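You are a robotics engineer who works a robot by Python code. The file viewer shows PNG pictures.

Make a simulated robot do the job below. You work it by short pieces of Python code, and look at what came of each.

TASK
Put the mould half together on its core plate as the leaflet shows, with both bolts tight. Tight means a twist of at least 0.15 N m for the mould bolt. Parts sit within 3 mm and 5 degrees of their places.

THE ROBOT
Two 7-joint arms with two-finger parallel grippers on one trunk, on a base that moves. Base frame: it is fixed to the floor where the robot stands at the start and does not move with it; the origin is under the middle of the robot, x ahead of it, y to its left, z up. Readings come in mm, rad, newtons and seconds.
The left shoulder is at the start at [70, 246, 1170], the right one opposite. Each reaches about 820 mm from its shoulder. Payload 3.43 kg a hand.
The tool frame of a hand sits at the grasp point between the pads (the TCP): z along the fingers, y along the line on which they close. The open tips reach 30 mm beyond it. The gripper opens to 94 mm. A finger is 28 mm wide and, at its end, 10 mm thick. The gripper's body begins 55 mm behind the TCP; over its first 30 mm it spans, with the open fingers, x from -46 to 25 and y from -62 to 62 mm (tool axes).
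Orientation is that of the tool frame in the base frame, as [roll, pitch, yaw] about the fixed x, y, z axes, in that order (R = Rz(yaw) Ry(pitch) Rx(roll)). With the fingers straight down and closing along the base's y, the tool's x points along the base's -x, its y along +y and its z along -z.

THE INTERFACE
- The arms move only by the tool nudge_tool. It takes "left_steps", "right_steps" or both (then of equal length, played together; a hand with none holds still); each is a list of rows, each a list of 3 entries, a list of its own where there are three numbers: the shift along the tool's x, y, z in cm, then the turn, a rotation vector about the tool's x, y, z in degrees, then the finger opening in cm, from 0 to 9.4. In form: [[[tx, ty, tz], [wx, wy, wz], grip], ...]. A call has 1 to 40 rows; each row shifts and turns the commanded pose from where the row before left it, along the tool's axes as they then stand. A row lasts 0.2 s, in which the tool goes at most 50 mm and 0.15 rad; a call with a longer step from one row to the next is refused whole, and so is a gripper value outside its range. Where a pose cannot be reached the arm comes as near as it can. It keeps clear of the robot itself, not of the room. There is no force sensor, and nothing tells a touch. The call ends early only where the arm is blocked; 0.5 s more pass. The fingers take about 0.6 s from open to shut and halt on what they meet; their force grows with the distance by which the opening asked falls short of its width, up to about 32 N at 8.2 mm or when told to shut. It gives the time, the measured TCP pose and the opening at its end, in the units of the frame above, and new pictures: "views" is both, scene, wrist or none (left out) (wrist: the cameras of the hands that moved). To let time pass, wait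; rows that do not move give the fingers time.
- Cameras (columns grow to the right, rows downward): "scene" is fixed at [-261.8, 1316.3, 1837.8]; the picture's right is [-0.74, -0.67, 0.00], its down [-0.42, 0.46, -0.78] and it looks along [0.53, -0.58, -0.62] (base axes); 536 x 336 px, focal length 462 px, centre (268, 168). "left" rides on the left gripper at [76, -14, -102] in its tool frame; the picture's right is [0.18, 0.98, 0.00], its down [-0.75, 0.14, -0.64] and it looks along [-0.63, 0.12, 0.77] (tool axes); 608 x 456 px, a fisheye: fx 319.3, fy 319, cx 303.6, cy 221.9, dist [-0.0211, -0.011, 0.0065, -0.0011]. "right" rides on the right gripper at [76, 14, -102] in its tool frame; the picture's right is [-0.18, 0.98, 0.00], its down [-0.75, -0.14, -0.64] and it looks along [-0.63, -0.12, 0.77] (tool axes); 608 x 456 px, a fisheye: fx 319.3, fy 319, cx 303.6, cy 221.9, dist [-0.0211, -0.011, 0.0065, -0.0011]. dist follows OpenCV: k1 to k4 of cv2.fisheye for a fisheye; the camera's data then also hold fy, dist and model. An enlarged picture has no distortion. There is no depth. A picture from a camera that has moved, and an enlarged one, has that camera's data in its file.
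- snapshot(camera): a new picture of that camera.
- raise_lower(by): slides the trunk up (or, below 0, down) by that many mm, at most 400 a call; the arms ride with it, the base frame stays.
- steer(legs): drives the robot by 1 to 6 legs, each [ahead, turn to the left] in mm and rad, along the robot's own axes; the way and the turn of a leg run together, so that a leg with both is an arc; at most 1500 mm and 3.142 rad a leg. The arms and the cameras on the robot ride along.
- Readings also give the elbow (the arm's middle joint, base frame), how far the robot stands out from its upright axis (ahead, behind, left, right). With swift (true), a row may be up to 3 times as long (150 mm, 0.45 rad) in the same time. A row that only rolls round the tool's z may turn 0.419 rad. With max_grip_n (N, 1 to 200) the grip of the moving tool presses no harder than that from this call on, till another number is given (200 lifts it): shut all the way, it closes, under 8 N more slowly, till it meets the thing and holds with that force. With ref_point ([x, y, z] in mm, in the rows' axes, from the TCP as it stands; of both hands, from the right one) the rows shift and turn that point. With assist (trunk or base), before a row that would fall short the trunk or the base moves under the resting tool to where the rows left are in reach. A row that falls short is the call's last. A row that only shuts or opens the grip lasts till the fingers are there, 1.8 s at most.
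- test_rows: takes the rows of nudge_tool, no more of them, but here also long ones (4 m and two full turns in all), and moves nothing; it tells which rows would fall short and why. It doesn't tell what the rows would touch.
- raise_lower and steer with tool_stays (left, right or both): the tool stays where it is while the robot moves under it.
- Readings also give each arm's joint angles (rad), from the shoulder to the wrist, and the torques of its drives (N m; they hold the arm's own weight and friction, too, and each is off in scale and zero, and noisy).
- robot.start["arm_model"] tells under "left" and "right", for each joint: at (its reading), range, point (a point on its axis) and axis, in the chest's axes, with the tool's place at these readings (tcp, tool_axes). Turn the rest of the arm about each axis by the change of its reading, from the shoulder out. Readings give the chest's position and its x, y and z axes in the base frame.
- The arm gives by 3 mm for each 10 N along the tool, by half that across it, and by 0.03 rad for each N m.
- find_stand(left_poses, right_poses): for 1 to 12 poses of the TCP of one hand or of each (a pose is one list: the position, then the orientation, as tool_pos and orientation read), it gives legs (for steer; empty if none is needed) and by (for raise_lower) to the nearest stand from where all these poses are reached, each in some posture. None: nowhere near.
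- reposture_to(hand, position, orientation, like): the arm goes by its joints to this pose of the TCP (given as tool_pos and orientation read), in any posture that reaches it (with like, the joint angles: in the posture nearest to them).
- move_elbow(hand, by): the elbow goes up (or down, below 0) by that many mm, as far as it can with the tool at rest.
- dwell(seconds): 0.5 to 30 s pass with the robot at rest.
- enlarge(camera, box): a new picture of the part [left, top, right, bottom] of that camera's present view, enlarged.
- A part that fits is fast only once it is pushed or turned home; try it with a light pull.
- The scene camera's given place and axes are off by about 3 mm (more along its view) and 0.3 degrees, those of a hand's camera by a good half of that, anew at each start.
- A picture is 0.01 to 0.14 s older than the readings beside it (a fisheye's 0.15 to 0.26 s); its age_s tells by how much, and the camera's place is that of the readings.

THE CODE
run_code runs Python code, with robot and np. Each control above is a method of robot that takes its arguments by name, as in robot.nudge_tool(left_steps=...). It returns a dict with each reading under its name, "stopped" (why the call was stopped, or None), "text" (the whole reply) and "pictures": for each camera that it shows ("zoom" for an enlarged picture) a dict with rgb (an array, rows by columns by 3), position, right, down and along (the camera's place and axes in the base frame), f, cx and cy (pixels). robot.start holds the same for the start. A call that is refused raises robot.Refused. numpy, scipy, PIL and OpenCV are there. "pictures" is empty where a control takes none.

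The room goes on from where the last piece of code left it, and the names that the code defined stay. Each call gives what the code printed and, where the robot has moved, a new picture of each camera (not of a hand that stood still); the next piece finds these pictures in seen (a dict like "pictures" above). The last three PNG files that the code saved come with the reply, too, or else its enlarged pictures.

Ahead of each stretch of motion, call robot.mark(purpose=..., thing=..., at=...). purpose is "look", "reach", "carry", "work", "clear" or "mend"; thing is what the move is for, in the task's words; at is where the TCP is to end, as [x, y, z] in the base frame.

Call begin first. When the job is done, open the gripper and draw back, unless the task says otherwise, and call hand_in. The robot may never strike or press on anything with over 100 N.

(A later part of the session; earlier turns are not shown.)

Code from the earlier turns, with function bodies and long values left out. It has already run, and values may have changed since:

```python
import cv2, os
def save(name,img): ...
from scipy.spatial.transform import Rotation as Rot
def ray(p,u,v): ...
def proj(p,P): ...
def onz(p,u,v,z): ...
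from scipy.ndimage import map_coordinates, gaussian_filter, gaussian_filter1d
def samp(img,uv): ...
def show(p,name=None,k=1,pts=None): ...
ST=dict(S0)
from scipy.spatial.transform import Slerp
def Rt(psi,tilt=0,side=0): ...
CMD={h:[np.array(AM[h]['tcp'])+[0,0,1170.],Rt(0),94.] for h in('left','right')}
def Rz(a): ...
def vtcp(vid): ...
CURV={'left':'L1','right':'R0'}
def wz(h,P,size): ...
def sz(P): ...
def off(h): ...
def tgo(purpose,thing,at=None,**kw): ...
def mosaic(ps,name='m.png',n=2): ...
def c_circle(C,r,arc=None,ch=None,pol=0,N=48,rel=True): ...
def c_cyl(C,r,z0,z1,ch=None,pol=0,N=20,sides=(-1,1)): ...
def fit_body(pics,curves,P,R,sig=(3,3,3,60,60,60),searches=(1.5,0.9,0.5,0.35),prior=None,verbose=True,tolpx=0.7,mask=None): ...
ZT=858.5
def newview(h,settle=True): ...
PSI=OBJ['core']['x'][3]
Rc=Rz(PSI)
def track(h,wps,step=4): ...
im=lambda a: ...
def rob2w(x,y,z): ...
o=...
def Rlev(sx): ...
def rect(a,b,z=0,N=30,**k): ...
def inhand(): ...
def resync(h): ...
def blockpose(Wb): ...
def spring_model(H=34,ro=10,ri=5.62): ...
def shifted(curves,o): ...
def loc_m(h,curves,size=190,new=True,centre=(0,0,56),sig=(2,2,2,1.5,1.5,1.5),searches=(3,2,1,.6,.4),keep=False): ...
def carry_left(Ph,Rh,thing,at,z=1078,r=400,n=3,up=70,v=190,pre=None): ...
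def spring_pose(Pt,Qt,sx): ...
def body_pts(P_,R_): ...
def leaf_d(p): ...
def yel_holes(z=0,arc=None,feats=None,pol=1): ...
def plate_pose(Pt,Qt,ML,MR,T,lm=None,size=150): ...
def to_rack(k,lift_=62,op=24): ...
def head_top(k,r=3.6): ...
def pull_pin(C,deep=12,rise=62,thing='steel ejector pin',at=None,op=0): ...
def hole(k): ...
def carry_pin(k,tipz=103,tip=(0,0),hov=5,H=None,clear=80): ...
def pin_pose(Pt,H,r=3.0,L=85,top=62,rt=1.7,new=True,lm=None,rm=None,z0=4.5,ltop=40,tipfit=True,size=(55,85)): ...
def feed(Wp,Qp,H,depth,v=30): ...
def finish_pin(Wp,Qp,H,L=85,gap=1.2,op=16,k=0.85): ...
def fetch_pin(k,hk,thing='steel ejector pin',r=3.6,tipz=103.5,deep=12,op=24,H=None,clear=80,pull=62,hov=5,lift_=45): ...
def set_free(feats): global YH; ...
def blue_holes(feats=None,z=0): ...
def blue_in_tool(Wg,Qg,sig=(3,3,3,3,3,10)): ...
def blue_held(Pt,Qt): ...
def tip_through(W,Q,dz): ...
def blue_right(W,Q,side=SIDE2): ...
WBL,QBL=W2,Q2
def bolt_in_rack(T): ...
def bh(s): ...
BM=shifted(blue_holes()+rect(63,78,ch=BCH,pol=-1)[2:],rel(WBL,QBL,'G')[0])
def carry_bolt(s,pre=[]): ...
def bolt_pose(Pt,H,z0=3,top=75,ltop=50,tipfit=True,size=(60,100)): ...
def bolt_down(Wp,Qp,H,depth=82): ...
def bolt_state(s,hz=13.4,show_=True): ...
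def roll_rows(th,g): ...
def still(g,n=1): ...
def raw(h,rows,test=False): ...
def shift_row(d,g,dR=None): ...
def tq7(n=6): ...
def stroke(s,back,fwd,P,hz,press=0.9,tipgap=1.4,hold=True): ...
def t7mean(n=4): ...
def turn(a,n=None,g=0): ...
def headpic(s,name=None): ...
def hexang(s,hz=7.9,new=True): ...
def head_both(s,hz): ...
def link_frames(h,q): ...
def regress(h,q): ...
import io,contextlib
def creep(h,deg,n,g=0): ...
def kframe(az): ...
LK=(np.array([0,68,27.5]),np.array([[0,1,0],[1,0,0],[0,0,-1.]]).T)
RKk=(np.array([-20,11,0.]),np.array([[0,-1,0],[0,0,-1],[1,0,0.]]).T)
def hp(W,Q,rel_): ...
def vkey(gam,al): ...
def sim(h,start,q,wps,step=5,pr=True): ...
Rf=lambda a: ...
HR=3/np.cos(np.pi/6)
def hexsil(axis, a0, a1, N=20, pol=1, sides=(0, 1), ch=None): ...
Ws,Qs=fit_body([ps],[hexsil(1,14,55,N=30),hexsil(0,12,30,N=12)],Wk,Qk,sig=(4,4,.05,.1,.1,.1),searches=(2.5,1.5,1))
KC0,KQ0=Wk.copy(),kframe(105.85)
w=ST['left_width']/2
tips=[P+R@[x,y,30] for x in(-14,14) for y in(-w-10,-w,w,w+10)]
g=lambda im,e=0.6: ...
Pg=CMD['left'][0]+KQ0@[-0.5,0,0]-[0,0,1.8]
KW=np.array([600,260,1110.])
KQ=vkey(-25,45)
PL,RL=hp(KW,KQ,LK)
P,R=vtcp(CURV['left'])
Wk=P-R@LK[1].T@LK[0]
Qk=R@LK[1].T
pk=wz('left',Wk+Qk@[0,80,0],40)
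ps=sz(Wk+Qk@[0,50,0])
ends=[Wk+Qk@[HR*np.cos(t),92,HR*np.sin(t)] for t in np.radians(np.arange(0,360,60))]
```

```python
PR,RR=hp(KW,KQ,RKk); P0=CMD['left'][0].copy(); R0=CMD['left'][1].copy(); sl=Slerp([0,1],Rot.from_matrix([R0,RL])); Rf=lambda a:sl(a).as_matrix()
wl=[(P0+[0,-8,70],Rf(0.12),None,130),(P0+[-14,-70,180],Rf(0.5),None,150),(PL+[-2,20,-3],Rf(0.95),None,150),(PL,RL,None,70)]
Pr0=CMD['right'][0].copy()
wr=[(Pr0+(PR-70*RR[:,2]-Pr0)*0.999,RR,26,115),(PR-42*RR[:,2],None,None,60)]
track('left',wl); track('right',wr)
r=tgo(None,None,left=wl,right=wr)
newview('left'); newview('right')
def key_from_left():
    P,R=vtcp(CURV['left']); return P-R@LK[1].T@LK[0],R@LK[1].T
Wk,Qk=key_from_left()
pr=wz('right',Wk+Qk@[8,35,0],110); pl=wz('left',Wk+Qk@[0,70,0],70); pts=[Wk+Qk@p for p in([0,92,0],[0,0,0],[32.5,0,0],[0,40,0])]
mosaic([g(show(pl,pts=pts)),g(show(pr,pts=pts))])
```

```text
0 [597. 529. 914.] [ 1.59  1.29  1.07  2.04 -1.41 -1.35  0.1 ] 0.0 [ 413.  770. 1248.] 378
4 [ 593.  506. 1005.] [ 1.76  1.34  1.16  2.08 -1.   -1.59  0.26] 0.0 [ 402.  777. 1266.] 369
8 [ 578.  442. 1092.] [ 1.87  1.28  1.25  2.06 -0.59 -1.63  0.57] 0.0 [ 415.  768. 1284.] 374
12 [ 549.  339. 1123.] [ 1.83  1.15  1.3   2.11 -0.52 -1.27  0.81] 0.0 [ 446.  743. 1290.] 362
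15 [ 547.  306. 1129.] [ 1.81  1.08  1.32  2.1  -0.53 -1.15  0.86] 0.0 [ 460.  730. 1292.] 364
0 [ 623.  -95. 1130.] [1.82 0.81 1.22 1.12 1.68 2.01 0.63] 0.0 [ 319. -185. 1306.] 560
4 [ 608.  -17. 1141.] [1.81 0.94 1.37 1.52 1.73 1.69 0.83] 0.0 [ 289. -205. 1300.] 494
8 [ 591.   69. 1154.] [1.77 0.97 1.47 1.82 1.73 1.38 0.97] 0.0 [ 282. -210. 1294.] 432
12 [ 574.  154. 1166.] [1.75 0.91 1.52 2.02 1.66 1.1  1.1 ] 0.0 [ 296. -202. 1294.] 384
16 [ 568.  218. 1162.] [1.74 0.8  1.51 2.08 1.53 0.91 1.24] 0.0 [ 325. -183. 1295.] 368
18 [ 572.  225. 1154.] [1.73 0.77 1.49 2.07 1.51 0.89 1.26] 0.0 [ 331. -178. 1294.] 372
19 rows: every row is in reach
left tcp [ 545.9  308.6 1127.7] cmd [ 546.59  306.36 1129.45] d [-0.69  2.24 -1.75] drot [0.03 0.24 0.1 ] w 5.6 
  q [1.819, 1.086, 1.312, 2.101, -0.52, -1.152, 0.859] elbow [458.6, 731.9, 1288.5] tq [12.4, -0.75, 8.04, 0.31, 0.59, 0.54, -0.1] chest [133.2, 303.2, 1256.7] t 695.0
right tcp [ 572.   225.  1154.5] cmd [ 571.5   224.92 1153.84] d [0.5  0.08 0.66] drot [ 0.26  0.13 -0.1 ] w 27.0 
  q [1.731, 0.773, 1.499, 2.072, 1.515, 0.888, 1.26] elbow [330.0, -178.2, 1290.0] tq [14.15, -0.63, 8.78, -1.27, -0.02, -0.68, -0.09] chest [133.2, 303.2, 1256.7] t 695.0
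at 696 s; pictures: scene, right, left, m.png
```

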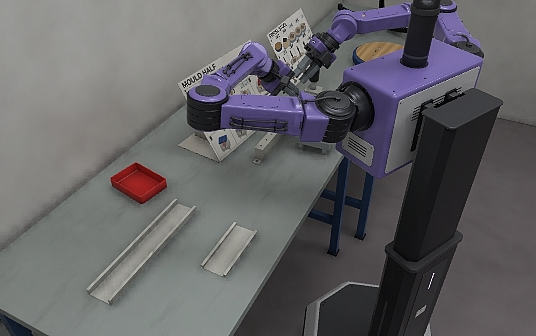

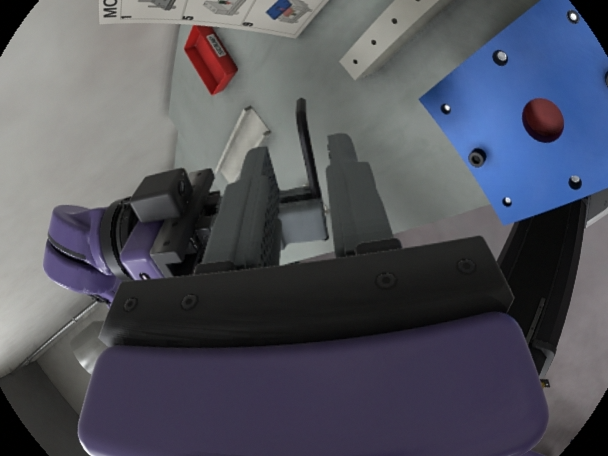

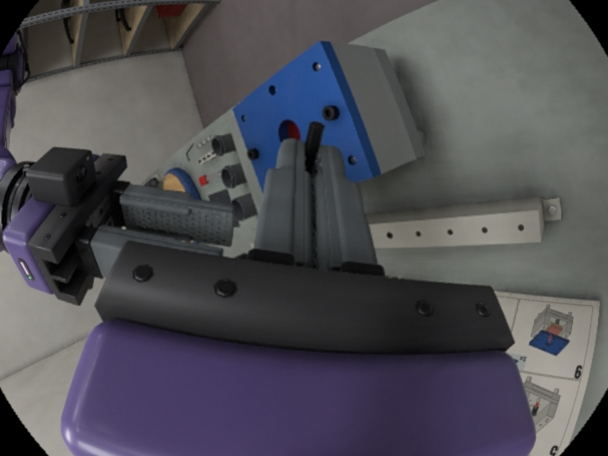

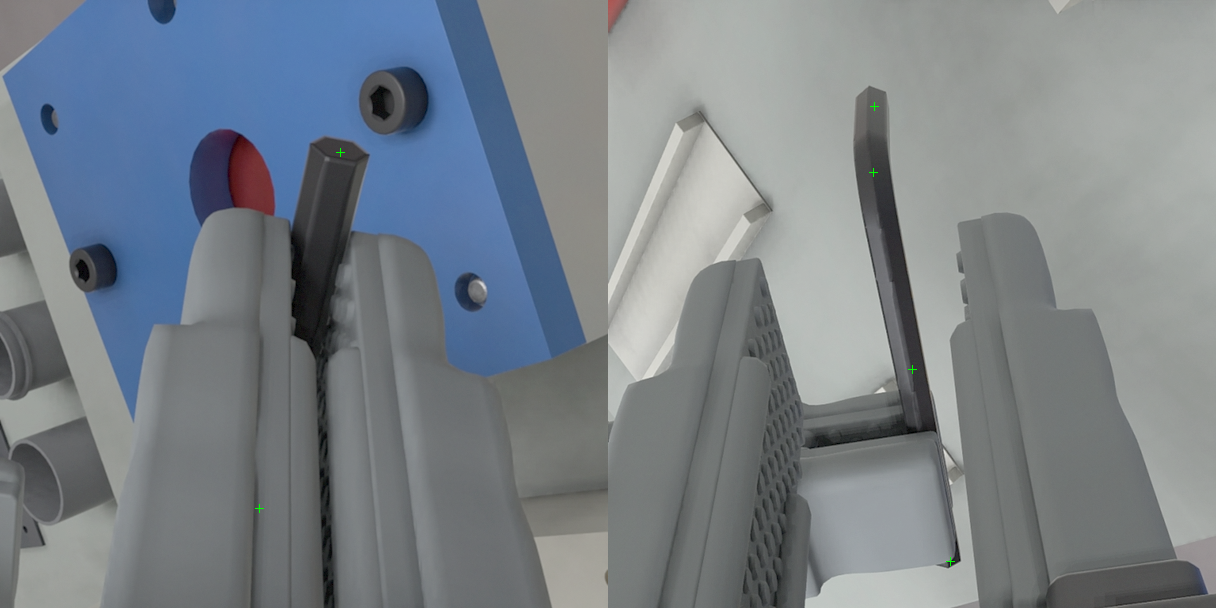

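```python
def on_tool(p,h,u,v,axis,val):
    P,R=vtcp(CURV[h]); o,d=ray(p,u,v); o=R.T@(o-P); d=R.T@d; return o+d*(val-o[axis])/d[axis]
print('rib end',on_tool(pr,'right',962-608,322,0,14),'tip corner',on_tool(pr,'right',959-608,221,0,14))
a=loc_m('left',BM,size=170,centre=(0,20,70)); b=loc_m('right',BM,size=190,centre=(0,10,70))
Wk,Qk=key_from_left(); pr=wz('right',Wk+Qk@[8,22,0],75)
W2,Q2=fit_body([pr],[hexsil(1,12,50,N=30),hexsil(0,12,30,N=12)],Wk,Qk,sig=(.5,.5,2,15,30,5),searches=(2,1,.5))
P,R=vtcp(CURV['right'])
for W_,Q_ in((Wk,Qk),(W2,Q2)): print('corner in right tool',R.T@(W_-P),'rot err deg',np.degrees(Rot.from_matrix(R.T@Q_@RKk[1]).as_rotvec()))
mosaic([a,b,g(show(pr,pts=[W2+Q2@p for p in([32.5,-3.46,0],[0,0,0],[32.5,0,0])]))])
```

```text
rib end [14.   12.98  2.64] tip corner [14.   14.41 29.85]
fit n 253 inl 0.91 rms px 0.24 sd [0.06 0.14 0.11 0.62 0.91 0.45]
left view corr [ 1.38  0.14 -0.18 -0.76 -0.17 -4.82] true-cmd [ 0.73  1.9  -2.54]
fit n 380 inl 0.9 rms px 0.22 sd [0.09 0.08 0.1  1.11 1.26 0.43]
right view corr [-0.2  -0.19 -0.74  0.8  -0.56 -4.17] true-cmd [ 0.4  -0.75 -0.03]
fit n 84 inl 0.94 rms px 0.3 sd [0.24 0.34 0.28 3.32 2.83 3.81]
corner in right tool [ 9.9   0.64 65.5 ] rot err deg [-0.38 -0.06 -0.1 ]
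corner in right tool [ 9.06  1.07 66.35] rot err deg [-0.32  0.03  0.05]
at 696 s; pictures: m.png
```

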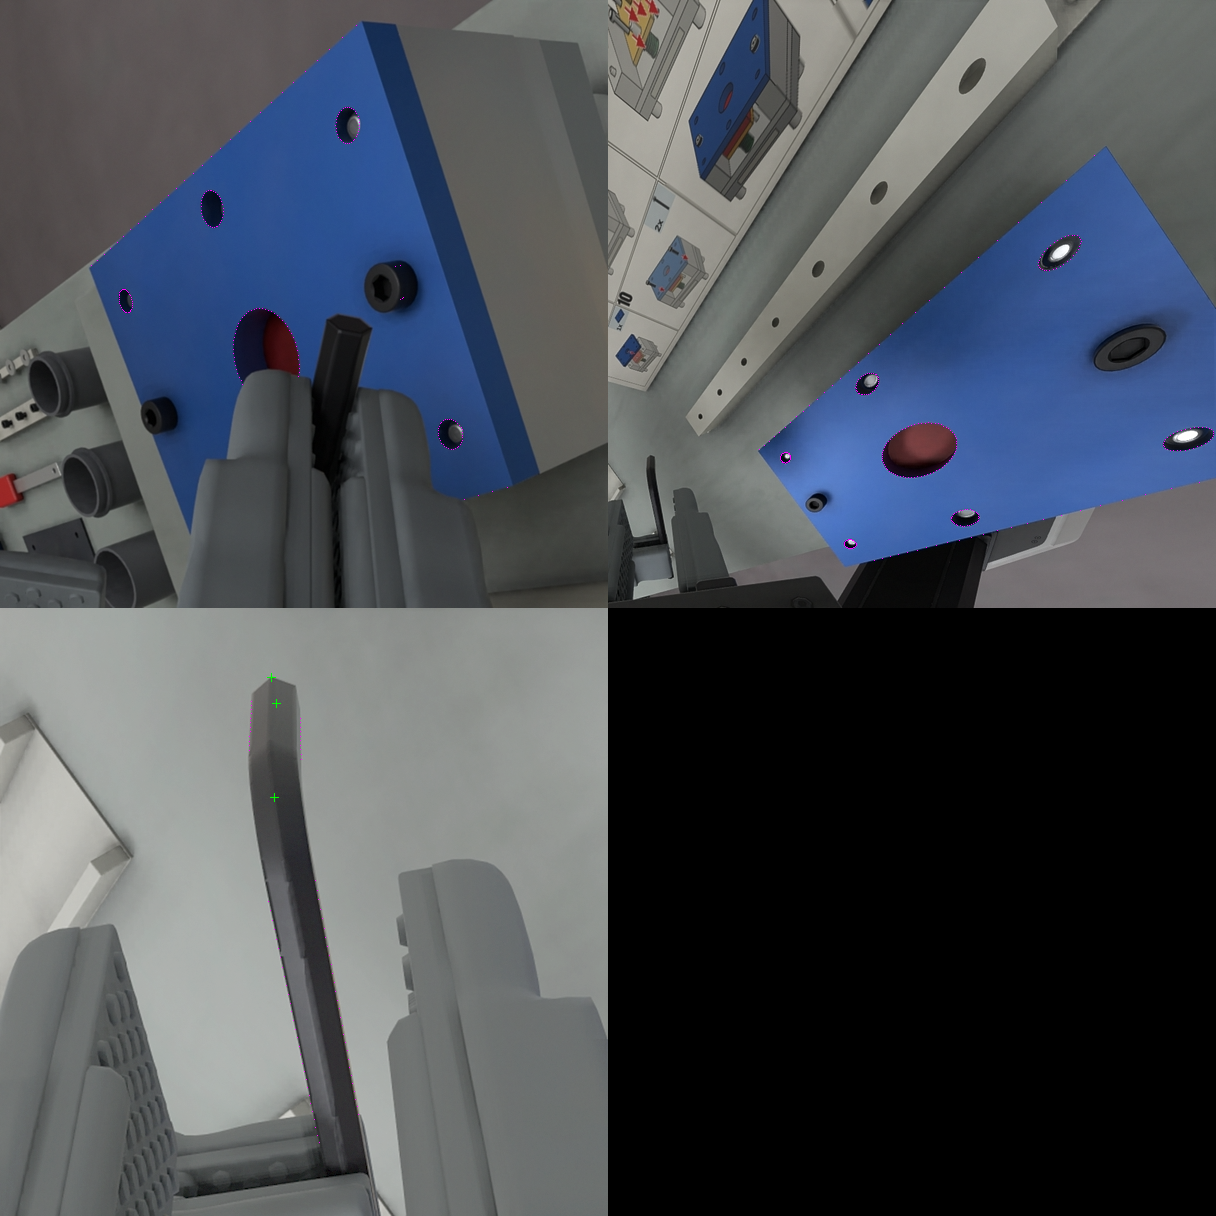

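```python
Rr=CMD['right'][1]; Pg=CMD['right'][0]+Rr@[1.2,0.8,45.3]
tgo('reach','hex key',right=[(Pg-Rr@[0,0,6],None,20,60),(Pg,None,None,25)])
newview('right'); P,R=vtcp(CURV['right']); Wp_=P+R@[11,0,20]; Qp_=R@RKk[1].T
pr=wz('right',Wp_+Qp_@[12,14,0],60)
W2,Q2=fit_body([pr],[hexsil(1,12,30,N=30),hexsil(0,12,30,N=20)],Wp_,Qp_,sig=(.5,.5,2,15,10,5),searches=(2,1,.5))
print('corner in right tool',R.T@(W2-P),'rot err deg',np.degrees(Rot.from_matrix(R.T@Q2@RKk[1]).as_rotvec()))
save('a.png',g(show(pr,pts=[W2+Q2@p for p in([32.5,-3.46,0],[0,0,0],[32.5,0,0])])))
```

```text
7 rows: every row is in reach
right tcp [ 587.5  254.9 1122.9] cmd [ 585.89  252.93 1121.24] d [1.61 1.97 1.66] drot [ 0.04 -0.08  0.02] w 20.0 
  q [1.684, 0.654, 1.454, 1.995, 1.436, 0.82, 1.332] elbow [357.3, -154.9, 1279.9] tq [14.91, -0.41, 9.16, -0.59, -0.06, -0.64, -0.05] chest [133.3, 303.2, 1256.7] t 697.5
fit n 100 inl 0.84 rms px 0.44 sd [0.21 0.29 0.22 2.93 2.95 3.8 ]
corner in right tool [ 8.33  0.98 20.9 ] rot err deg [-0.07 -0.1   1.06]
at 698 s; pictures: scene, right, a.png
```

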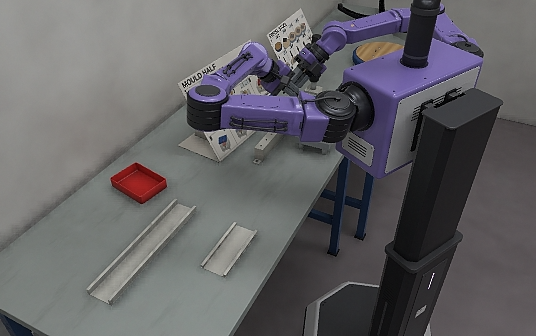

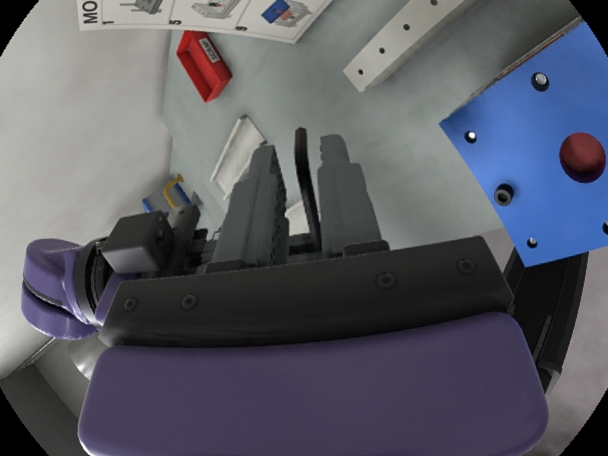

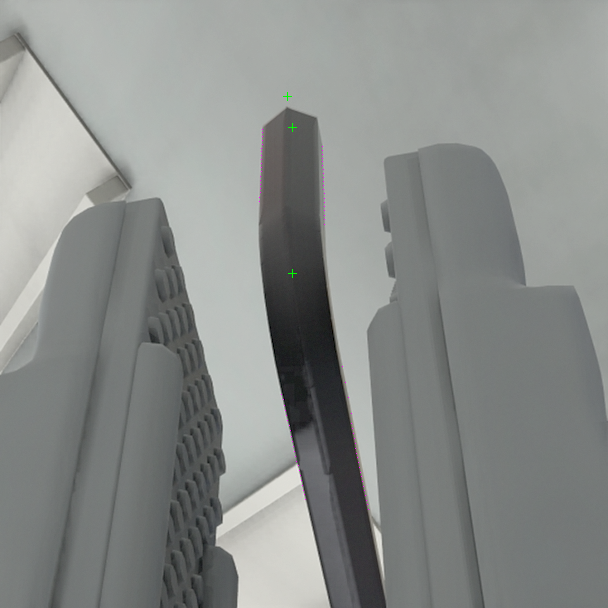

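```python
tgo(None,None,right=[(CMD['right'][0]+CMD['right'][1]@[0,0.7,0],None,None,10,0.2),(None,None,None,50,0.2),(None,None,0,50,0.5),(None,None,None,50,0.4)])
print('widths',ST['left_width'],ST['right_width']); assert 3<ST['right_width']<6.5
HO={h:(CMD[h][0].copy(),CMD[h][1].copy()) for h in CMD}
newview('left'); newview('right'); Wk,Qk=key_from_left(); P,R=vtcp(CURV['right'])
pl=wz('left',Wk+Qk@[0,80,0],40); pr=wz('right',P+R@[8,0,38],40); ends=[Wk+Qk@[HR*np.cos(t),92,HR*np.sin(t)] for t in np.radians(np.arange(0,360,60))]
mosaic([g(show(pl,pts=ends)),g(show(pr,pts=[P+R@[8+3.46,0,53.4],P+R@[8,0,53.4]]))])
PW=WBL+Rc@[15,240,135]; print(Rc.T@(CMD['left'][0]-WBL))
wl=[(None,None,26,50,0.05),(None,None,None,50,0.35),(CMD['left'][0]-CMD['left'][1]@[0,0,25],None,30,70),(PW,None,70,110)]
track('left',wl)
```

```text
9 rows: every row is in reach
right tcp [ 586.5  254.1 1121.8] cmd [ 585.68  252.48 1120.75] d [0.82 1.62 1.05] drot [ 0.04 -0.08  0.02] w 5.5 
  q [1.684, 0.658, 1.454, 1.997, 1.438, 0.82, 1.33] elbow [355.3, -155.9, 1278.4] tq [15.13, -0.33, 9.03, -0.67, -0.07, -0.64, -0.08] chest [133.2, 303.2, 1256.7] t 700.1
widths 5.6 5.5
[ 53.19 135.45 131.15]
0 [ 547.  306. 1129.] [ 1.82  1.08  1.31  2.1  -0.53 -1.15  0.86] 0.0 [ 460.  730. 1292.] 364
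4 [ 549.  324. 1144.] [ 1.84  1.14  1.33  2.11 -0.48 -1.22  0.86] 0.0 [ 447.  742. 1293.] 362
8 [ 492.  380. 1136.] [ 1.85  1.44  1.32  2.35 -0.5  -1.3   0.88] 0.0 [ 378.  790. 1272.] 297
10 [ 478.  394. 1133.] [ 1.84  1.53  1.32  2.41 -0.51 -1.33  0.88] 0.0 [ 356.  800. 1265.] 281
at 701 s; pictures: scene, right, m.png
```

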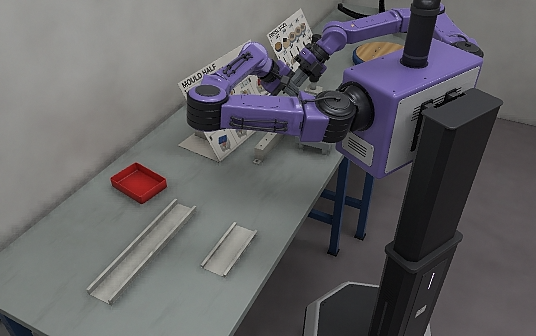

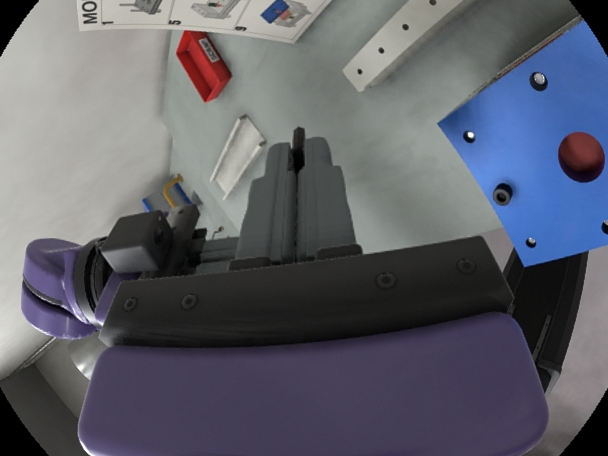

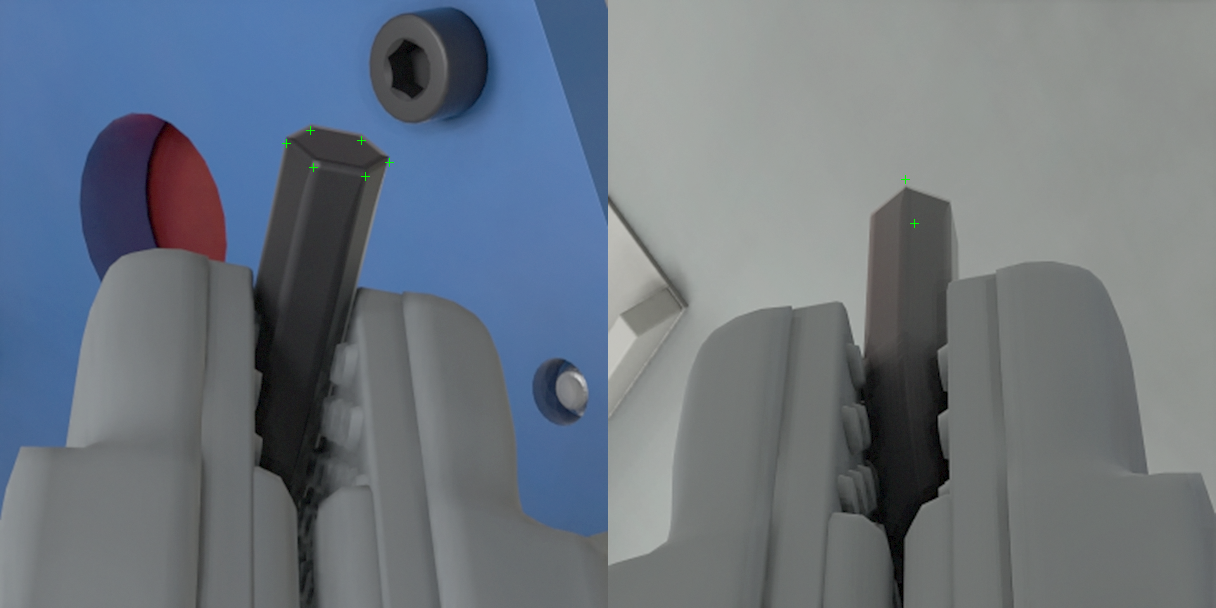

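```python
def topview(p,W,half=7,dz=-0.15):
    gr=np.arange(-half,half+.01,0.04); X,Y=np.meshgrid(gr,-gr); P3=W+np.stack([X,Y,0*X+dz],-1)@Rc.T
    uv=proj(p,P3.reshape(-1,3)).reshape(*X.shape,2).astype(np.float32); im=cv2.remap(p['rgb'],uv[...,0],uv[...,1],cv2.INTER_CUBIC)
    im=cv2.GaussianBlur(im.astype(np.float32),(0,0),2); return (255*np.clip(im/np.percentile(im[np.hypot(X,Y)<5.5],90)/1.2,0,1)**0.7).astype(np.uint8)
def hexedge(a=3.06,rc=3.65,k=0.9,N=9):
    def gg(c):
        X=[];T=[];O=[]; d=c[:2]/np.linalg.norm(c[:2])
        for j in range(6):
            th=np.radians(30+60*j); n=np.array([np.cos(th),np.sin(th),0]); t=np.array([-n[1],n[0],0])
            for w in np.linspace(-1.45,1.45,N):
                r=np.hypot(a,w); X.append(a*n+w*t+[0,0,-(rc-r)*k]); T.append(t+[0,0,k*w/r]); O.append(n)
        return np.array(X),np.array(T),np.array(O)
    return gg,None,1
def sock(h,s,hz=7.85,guess=None):
    H=bh(s); p=wz(h,H+[0,0,hz-2],26)
    W,Q=fit_body([p],[c_circle((0,0,-0.3),6.5,arc=(110,250),pol=1,N=30),c_circle((0,0,0),3.65,pol=1,N=48)],H+Rc@[0.3,-0.1,hz],np.eye(3),sig=(.8,.8,.1,.1,.1,.1),searches=(1,.6,.35),verbose=False)
    img=cv2.GaussianBlur(p['rgb'].astype(np.float32).mean(2),(0,0),1.2)[...,None]; sc=[]; an=np.arange(0,60,0.5); X,T,O=hexedge()[0](np.array([1.,0,0])); dc=p['position']-W
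    for a in an:
        Q=Rc@Rz(a); far=(O@Q.T)@dc<0.25*np.linalg.norm(dc[:2]); o=np.log(samp(img,proj(p,W+(X+0.15*O+[0,0,.12])@Q.T))[...,0]+3); i=np.log(samp(img,proj(p,W+(X-0.1*O-[0,0,.2])@Q.T))[...,0]+3); sc.append((o-i)[far].mean())
    sc=gaussian_filter1d(np.array(sc),3,mode='wrap'); a=an[sc.argmax()]; im=topview(p,W)
    for k in range(6): t=np.radians(a+60*k); cv2.line(im,(int(175+95*np.cos(t)),int(175-95*np.sin(t))),(int(175+135*np.cos(t)),int(175-135*np.sin(t))),(0,255,0),1)
    print(h,s,'head',Rc.T@(W-H),'corner angle',a,'score',sc.max().round(2),sc.min().round(2)); return W,a,im
a=loc_m('left',BM,size=170,centre=(0,20,70)); b=loc_m('right',BM,size=150,centre=(0,25,70))
o=[sock('left',1),sock('right',1),sock('left',-1)]
save('h.png',np.hstack([x[2] for x in o]))
```

```text
fit n 252 inl 0.92 rms px 0.26 sd [0.06 0.14 0.11 0.62 0.91 0.45]
left view corr [ 1.31  0.1  -0.2  -0.77 -0.37 -4.64] true-cmd [ 0.7   1.92 -2.63]
fit n 180 inl 0.94 rms px 0.37 sd [0.11 0.1  0.13 1.27 1.41 0.67]
right view corr [-0.31 -1.8  -0.83  0.09  0.52 -4.08] true-cmd [ 0.85 -0.58  0.44]
Traceback (most recent call last):
  File "code226", line 24, in <module>
    o=[sock('left',1),sock('right',1),sock('left',-1)]
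       ~~~~^^^^^^^^^^
  File "code226", line 19, in sock
    Q=Rc@Rz(a); far=(O@Q.T)@dc<0.25*np.linalg.norm(dc[:2]); o=np.log(samp(img,proj(p,W+(X+0.15*O+[0,0,.12])@Q.T))[...,0]+3); i=np.log(samp(img,proj(p,W+(X-0.1*O-[0,0,.2])@Q.T))[...,0]+3); sc.append((o-i)[far].mean())
                                                                     ~~~~^^^^^^^^^^^^^^^^^^^^^^^^^^^^^^^^^^^^^^^^
  File "code12", line 4, in samp
    return np.stack([map_coordinates(img[...,c],[uv[...,1]-0.5,uv[...,0]-0.5],order=1,mode='nearest') for c in range(3)],-1)
                                     ~~~^^^^^^^
IndexError: index 1 is out of bounds for axis 2 with size 1
at 701 s; pictures: 1534_zoom.png, 1536_zoom.png, 1537_zoom.png
```

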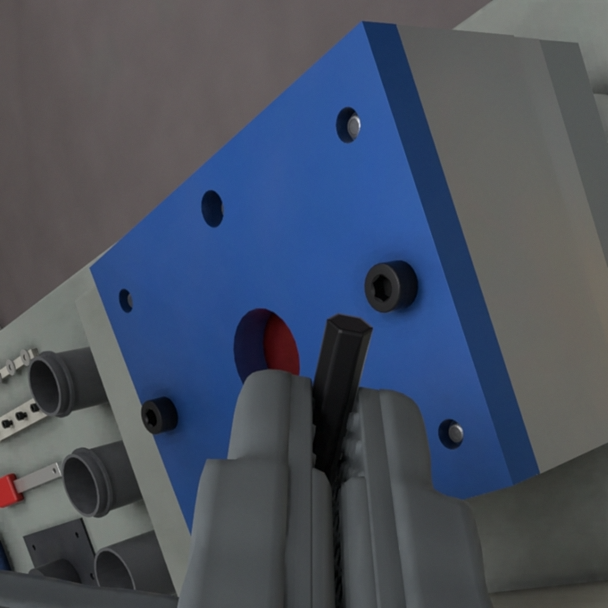

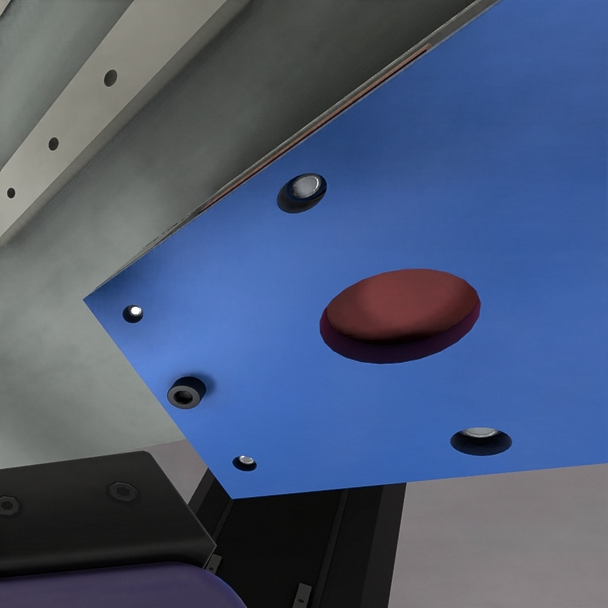

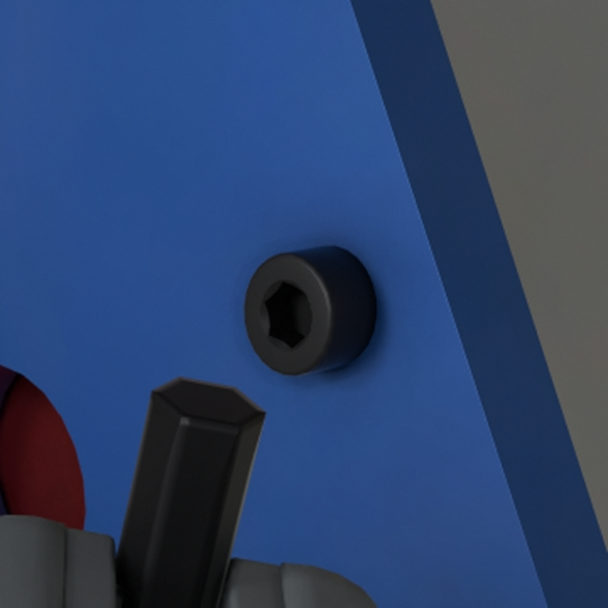

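```python
def sock(h,s,hz=7.85):
    H=bh(s); p=wz(h,H+[0,0,hz-2],26)
    W,Q=fit_body([p],[c_circle((0,0,-0.3),6.5,arc=(110,250),pol=1,N=30),c_circle((0,0,0),3.65,pol=1,N=48)],H+Rc@[0.3,-0.1,hz],np.eye(3),sig=(.8,.8,.1,.1,.1,.1),searches=(1,.6,.35),verbose=False)
    img=cv2.GaussianBlur(p['rgb'].astype(np.float32),(0,0),1.2); sc=[]; an=np.arange(0,60,0.5); X,T,O=hexedge()[0](np.array([1.,0,0])); dc=p['position']-W
    L=lambda Y:np.log(samp(img,proj(p,Y)).mean(-1)+3)
    for a in an:
        Q=Rc@Rz(a); far=(O@Q.T)@dc<0.25*np.linalg.norm(dc[:2]); sc.append((L(W+(X+0.15*O+[0,0,.12])@Q.T)-L(W+(X-0.1*O-[0,0,.2])@Q.T))[far].mean())
    sc=gaussian_filter1d(np.array(sc),3,mode='wrap'); a=an[sc.argmax()]; im=topview(p,W)
    for k in range(6): t=np.radians(a+60*k); cv2.line(im,(int(175+95*np.cos(t)),int(175-95*np.sin(t))),(int(175+135*np.cos(t)),int(175-135*np.sin(t))),(0,255,0),1)
    print(h,s,'head',Rc.T@(W-H),'corner angle',a,'score',sc.max().round(2),sc.min().round(2)); return W,a,im
o=[sock('left',1),sock('right',1),sock('left',-1)]
save('h.png',np.hstack([x[2] for x in o]))
```

```text
left 1 head [ 0.25 -0.42  7.83] corner angle 46.0 score 1.15 0.48
right 1 head [ 0.37 -0.36  7.93] corner angle 44.5 score 1.5 0.48
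left -1 head [ 0.07 -0.65  7.85] corner angle 49.0 score 0.86 0.48
at 701 s; pictures: h.png
```

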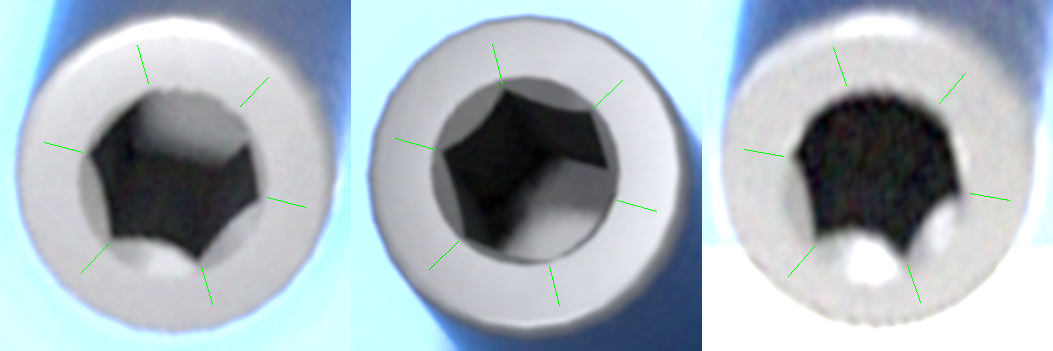

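```python
KT=np.array([8.0,0,53.4]); HD={1:bh(1)+Rc@[0.3,-0.35,7.85],-1:bh(-1)+Rc@[0.3,-0.2,7.85]}
def Rkey(az): return Rt(PSI+az+180)
RR1=Rkey(-15); Ph=HD[1]+[0,0,5]-RR1@KT-np.array([0.3,-0.3,0.2])
PW=WBL+Rc@[45,236,135]
wl=[(None,None,26,50,0.05),(None,None,None,50,0.35),(CMD['left'][0]-CMD['left'][1]@[0,0,25],None,30,70),(PW,None,70,110)]
wr=[(None,None,None,50,1.1),(Ph+[0,0,14],RR1,None,90),(Ph,None,None,30)]
track('right',wr)
r=tgo('carry','hex key',at=Ph,left=wl,right=wr)
a=loc_m('left',BM,size=170,centre=(0,20,70)); b=loc_m('right',BM,size=150,centre=(0,40,70))
P,R=vtcp(CURV['right']); Wt=P+R@KT; pl=wz('left',Wt+[0,0,8],60); pr=wz('right',Wt+[0,0,2],35)
pts=[Wt,HD[1],Wt+R@[3.46,0,0],Wt-R@[3.46,0,0]]
mosaic([a,b,g(show(pl,pts=pts)),g(show(pr,pts=pts))])
```

```text
0 [ 586.  252. 1121.] [1.68 0.66 1.45 2.   1.43 0.81 1.33] 0.0 [ 356. -156. 1283.] 390
4 [ 586.  252. 1121.] [1.68 0.66 1.45 2.   1.43 0.81 1.33] 0.0 [ 356. -156. 1283.] 390
8 [ 560.  241. 1106.] [1.79 0.58 1.38 1.98 1.47 1.08 1.1 ] 0.0 [ 367. -139. 1311.] 395
12 [ 518.  224. 1082.] [1.93 0.39 1.28 1.95 1.41 1.47 0.82] 0.0 [ 389.  -92. 1349.] 402
16 [ 511.  220. 1064.] [1.88 0.36 1.28 1.94 1.32 1.55 0.79] 0.0 [ 397.  -84. 1337.] 402
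17 rows: every row is in reach
left tcp [ 507.6  401.9 1131.5] cmd [ 507.31  399.28 1133.3 ] d [ 0.29  2.62 -1.8 ] drot [-0.42  0.07  0.1 ] w 69.7 
  q [1.895, 1.487, 1.267, 2.309, -0.457, -1.363, 0.831] elbow [364.1, 800.2, 1265.2] tq [8.22, -2.04, 7.04, 0.59, 0.62, 0.52, -0.09] chest [133.2, 303.4, 1256.7] t 704.8
right tcp [ 512.3  221.2 1066.2] cmd [ 510.83  220.48 1064.31] d [1.47 0.72 1.89] drot [-0.04  0.06 -0.05] w 5.5 
  q [1.983, 0.326, 1.197, 1.943, 1.45, 1.454, 0.801] elbow [390.3, -77.0, 1356.4] tq [14.3, 1.41, 7.68, -2.27, -0.15, -0.15, -0.01] chest [133.2, 303.4, 1256.7] t 704.8
fit n 251 inl 0.9 rms px 0.21 sd [0.06 0.15 0.08 0.67 0.61 0.47]
left view corr [ 0.91 -0.07 -0.26  0.38 -0.24 -4.18] true-cmd [ 0.61  2.53 -2.46]
fit n 234 inl 0.98 rms px 0.28 sd [0.08 0.09 0.07 1.21 1.1  0.44]
right view corr [-0.43 -0.26 -1.51 -0.04 -1.04 -3.27] true-cmd [1.43 0.8  0.69]
at 705 s; pictures: scene, right, left, m.png
```

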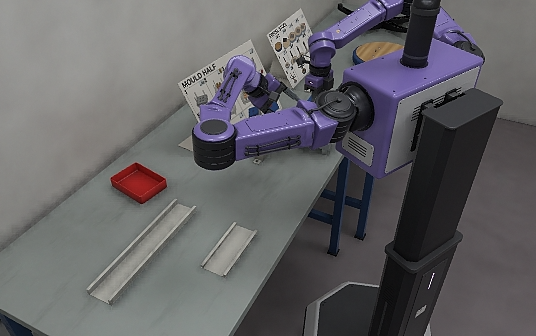

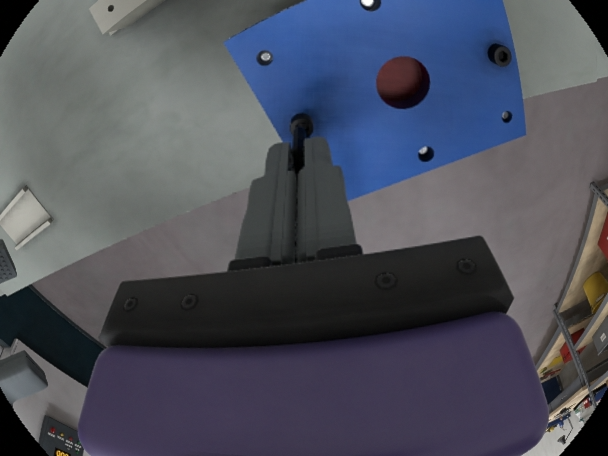

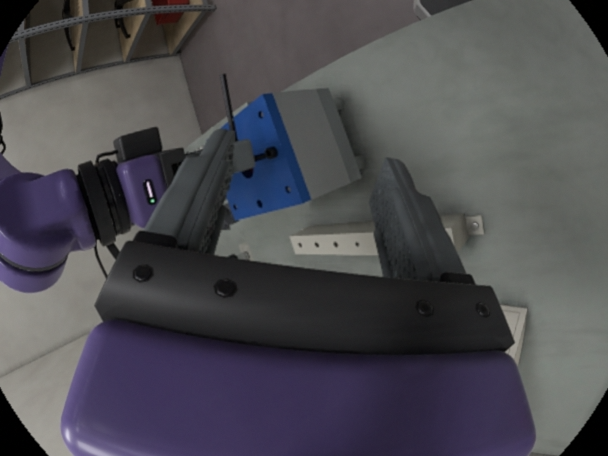

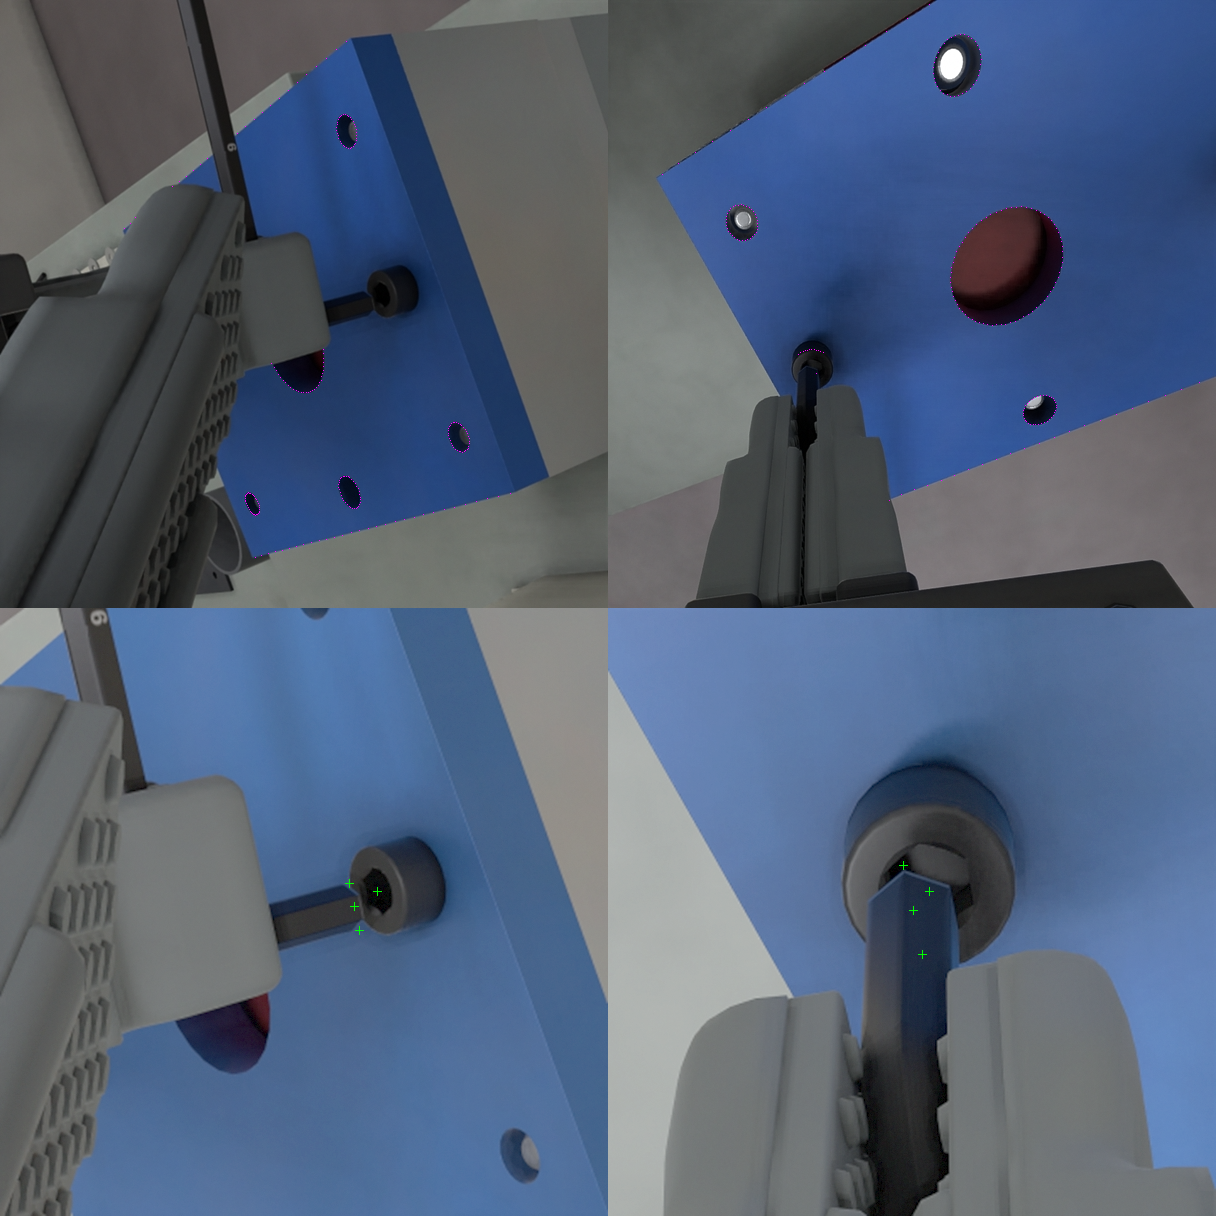

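```python
def tipedges(x=32.5,N=7):
    V=np.array([[x,HR*np.cos(t),HR*np.sin(t)] for t in np.radians(np.arange(0,360,60))])
    def gg(c):
        X=[];T=[];O=[]
        for j in range(6):
            A,B=V[j],V[(j+1)%6]; m=(A+B)/2; n=m*[0,1,1]/3; d=c-m; d/=np.linalg.norm(d)
            if n@d>0.2:
                for w in np.linspace(.2,.8,N): X.append(A+(B-A)*w); T.append((B-A)/HR); O.append([1.,0,0])
        return np.array(X),np.array(T),np.array(O)
    return gg,None,0
HEADC=[c_circle((0,0,-0.3),6.5,arc=(95,135),N=12),c_circle((0,0,-0.3),6.5,arc=(225,265),N=12),c_cyl((0,0),6.5,-7,-1,N=8),c_circle((0,0,-7.7),6.5,arc=(-75,75),N=30)]
def tip_pose(s,tip=True,new=False,xmax=31.5):
    if new: loc_m('left',BM,size=170,centre=(0,20*s,70)); loc_m('right',BM,size=150,centre=(0,40*s,70))
    P,R=vtcp(CURV['right']); Wt=P+R@KT; ps=[wz('left',HD[s]+[0,0,4],40),wz('right',HD[s]+[0,0,2],30)]
    for p in ps:
        W,Q=fit_body([p],HEADC,HD[s],np.eye(3),sig=(.6,.6,.15,.1,.1,.1),searches=(1,.6,.35),verbose=False); p['position']=p['position']+(HD[s]-W); print(' head shift',Rc.T@(W-HD[s]))
    Q0=R@RKk[1].T; W0=Wt-32.5*Q0[:,0]
    cur=[hexsil(0,15,xmax,N=24,pol=0)]+([tipedges()] if tip else [])
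    def mk(p,W):
        if p is ps[1]: return ((W-P)@R)[:,2]>(44 if tip else 41)
        return ((W-P)@R)[:,2]>37
    W,Q=fit_body(ps,cur,W0,Q0,sig=(1 if tip else .1,1.5,1.5,3,6,6),searches=(1.2,.7,.4),mask=mk)
    T=W+32.5*Q[:,0]; print('tip-head',Rc.T@(T-HD[s]),'lean deg',np.degrees(Rc.T@Q[:,0])[:2],'az',np.degrees(np.arctan2(*(Rc.T@-Q[:,1])[1::-1])).round(1),'tip in tool',R.T@(T-P))
    mosaic([g(show(p,pts=[T,HD[s]])) for p in ps]); return T,Q,R.T@(T-P)
T,Q,kt=tip_pose(1)
```

```text
head shift [-0.06 -0.1  -0.09]
 head shift [ 0.2  -0.01 -0.01]
fit n 93 inl 0.73 rms px 0.67 sd [0.11 0.13 0.04 4.39 3.8  2.92]
tip-head [1.11 0.7  6.26] lean deg [0.08 0.02] az -15.4 tip in tool [ 7.76  0.07 52.63]
at 705 s; pictures: m.png
```

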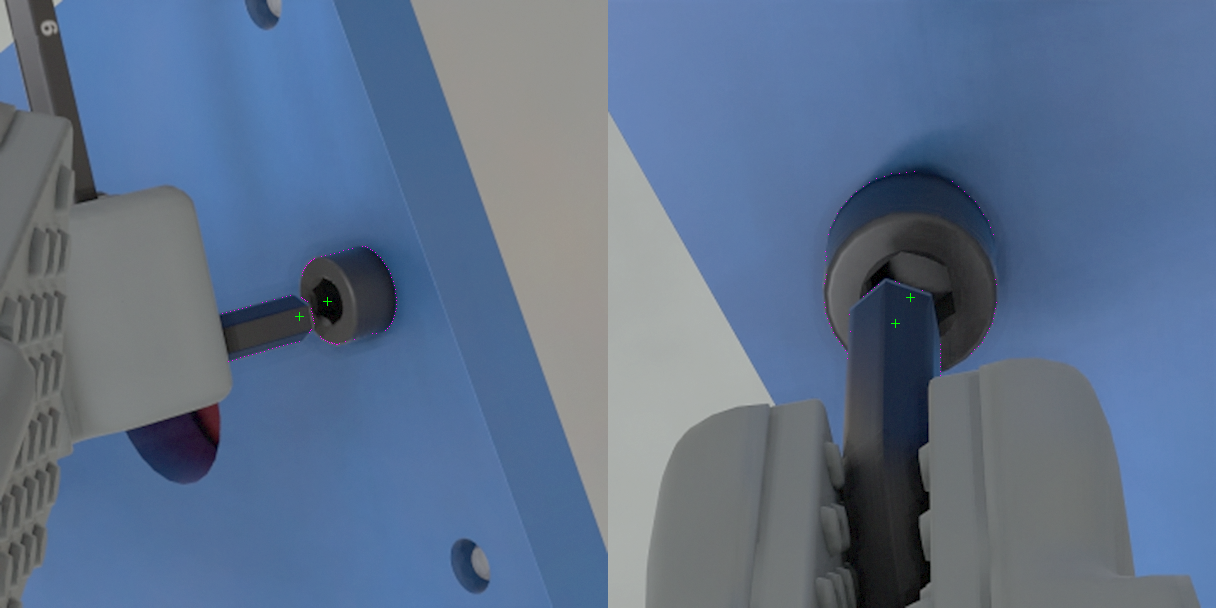

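```python
KT=kt.copy()
Pc=CMD['right'][0]+(HD[1]+[0,0,1.2]-T); Rk=Rz(0.4)@CMD['right'][1]
tgo(None,None,right=[(Pc,Rk,None,10)])
T,Q,kt=tip_pose(1,new=True)
```

```text
5 rows: every row is in reach
right tcp [ 510.8  220.8 1060. ] cmd [ 510.    219.47 1059.26] d [0.8  1.33 0.74] drot [ 0.15 -0.05  0.07] w 5.5 
  q [1.976, 0.33, 1.19, 1.951, 1.442, 1.44, 0.805] elbow [394.6, -75.2, 1357.2] tq [14.3, 1.65, 7.64, -2.13, -0.14, -0.14, 0.0] chest [133.2, 303.4, 1256.7] t 706.5
fit n 254 inl 0.95 rms px 0.21 sd [0.05 0.15 0.08 0.64 0.57 0.46]
left view corr [ 0.88 -0.11 -0.21  0.57 -0.31 -4.19] true-cmd [ 0.58  2.49 -2.41]
fit n 234 inl 0.98 rms px 0.28 sd [0.08 0.08 0.07 1.19 1.1  0.44]
right view corr [ 0.16 -0.06 -0.72 -0.42  0.08 -3.93] true-cmd [0.68 0.25 0.13]
 head shift [-0.06 -0.11 -0.1 ]
 head shift [ 0.19  0.01 -0.  ]
fit n 92 inl 0.92 rms px 0.65 sd [0.12 0.14 0.03 4.83 4.04 2.9 ]
tip-head [-0.74 -0.23  0.68] lean deg [-0.12  0.11] az -14.8 tip in tool [ 7.81  0.06 52.6 ]
at 707 s; pictures: scene, right, m.png
```

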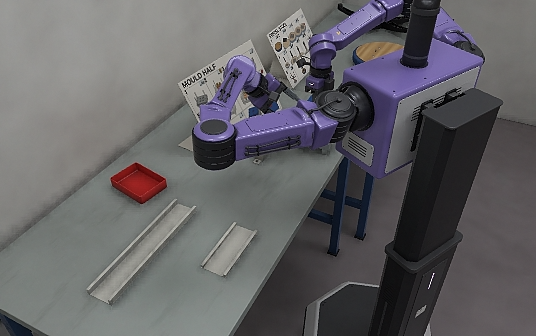

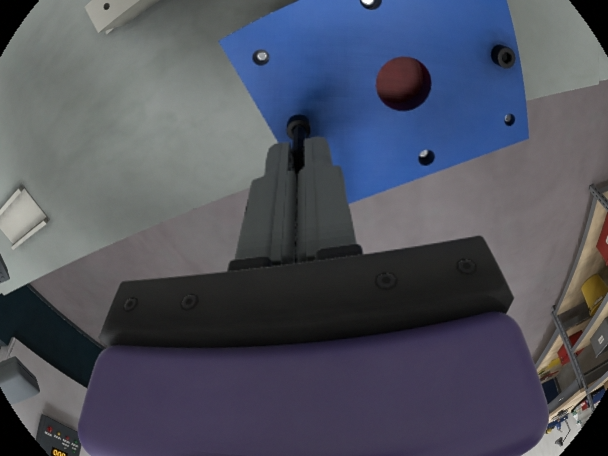

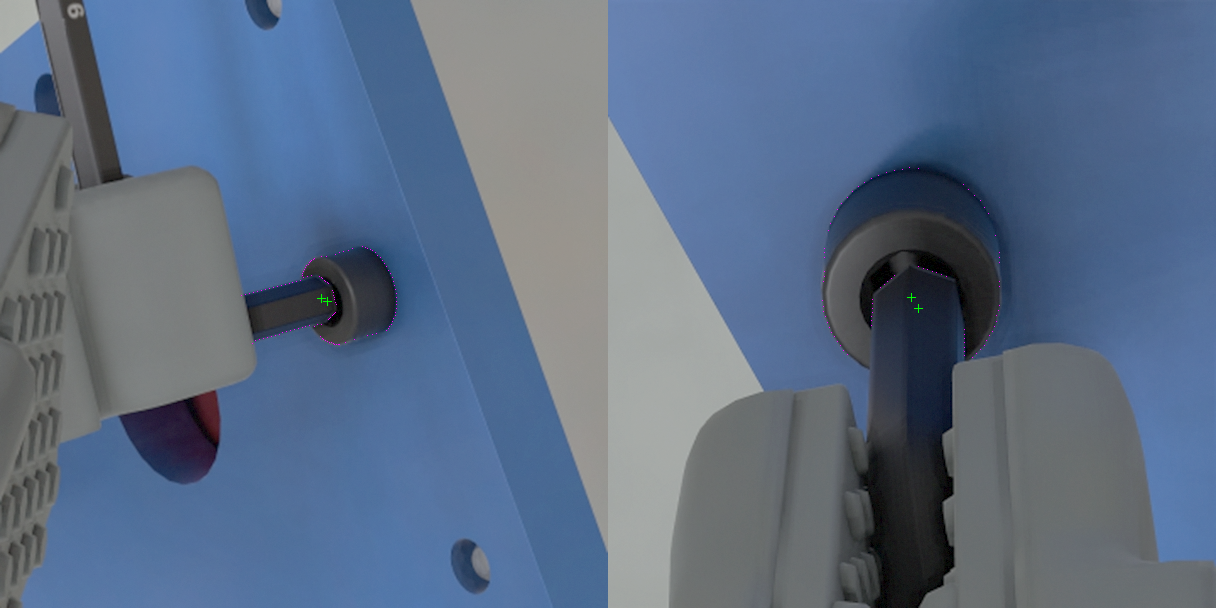

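```python
KT=kt.copy()
d=HD[1]+[0,0,0.5]-T
with contextlib.redirect_stdout(io.StringIO()): tgo(None,None,right=[(CMD['right'][0]+d,None,None,5)],win=0.2)
T,Q,kt=tip_pose(1,new=True)
```

```text
fit n 256 inl 0.95 rms px 0.18 sd [0.05 0.15 0.08 0.63 0.57 0.45]
left view corr [ 0.88 -0.07 -0.2   0.52 -0.35 -4.19] true-cmd [ 0.58  2.53 -2.4 ]
fit n 234 inl 0.98 rms px 0.3 sd [0.08 0.08 0.07 1.19 1.1  0.44]
right view corr [ 0.13 -0.09 -0.71 -0.32  0.01 -2.96] true-cmd [ 0.27 -0.07  0.16]
 head shift [-0.05 -0.1  -0.09]
 head shift [ 0.21  0.01 -0.  ]
fit n 93 inl 0.91 rms px 0.67 sd [0.12 0.14 0.03 4.63 4.05 2.89]
tip-head [-0.5  -0.18  0.54] lean deg [0.14 0.12] az -14.8 tip in tool [ 7.79  0.06 52.59]
at 708 s; pictures: scene, m.png
```

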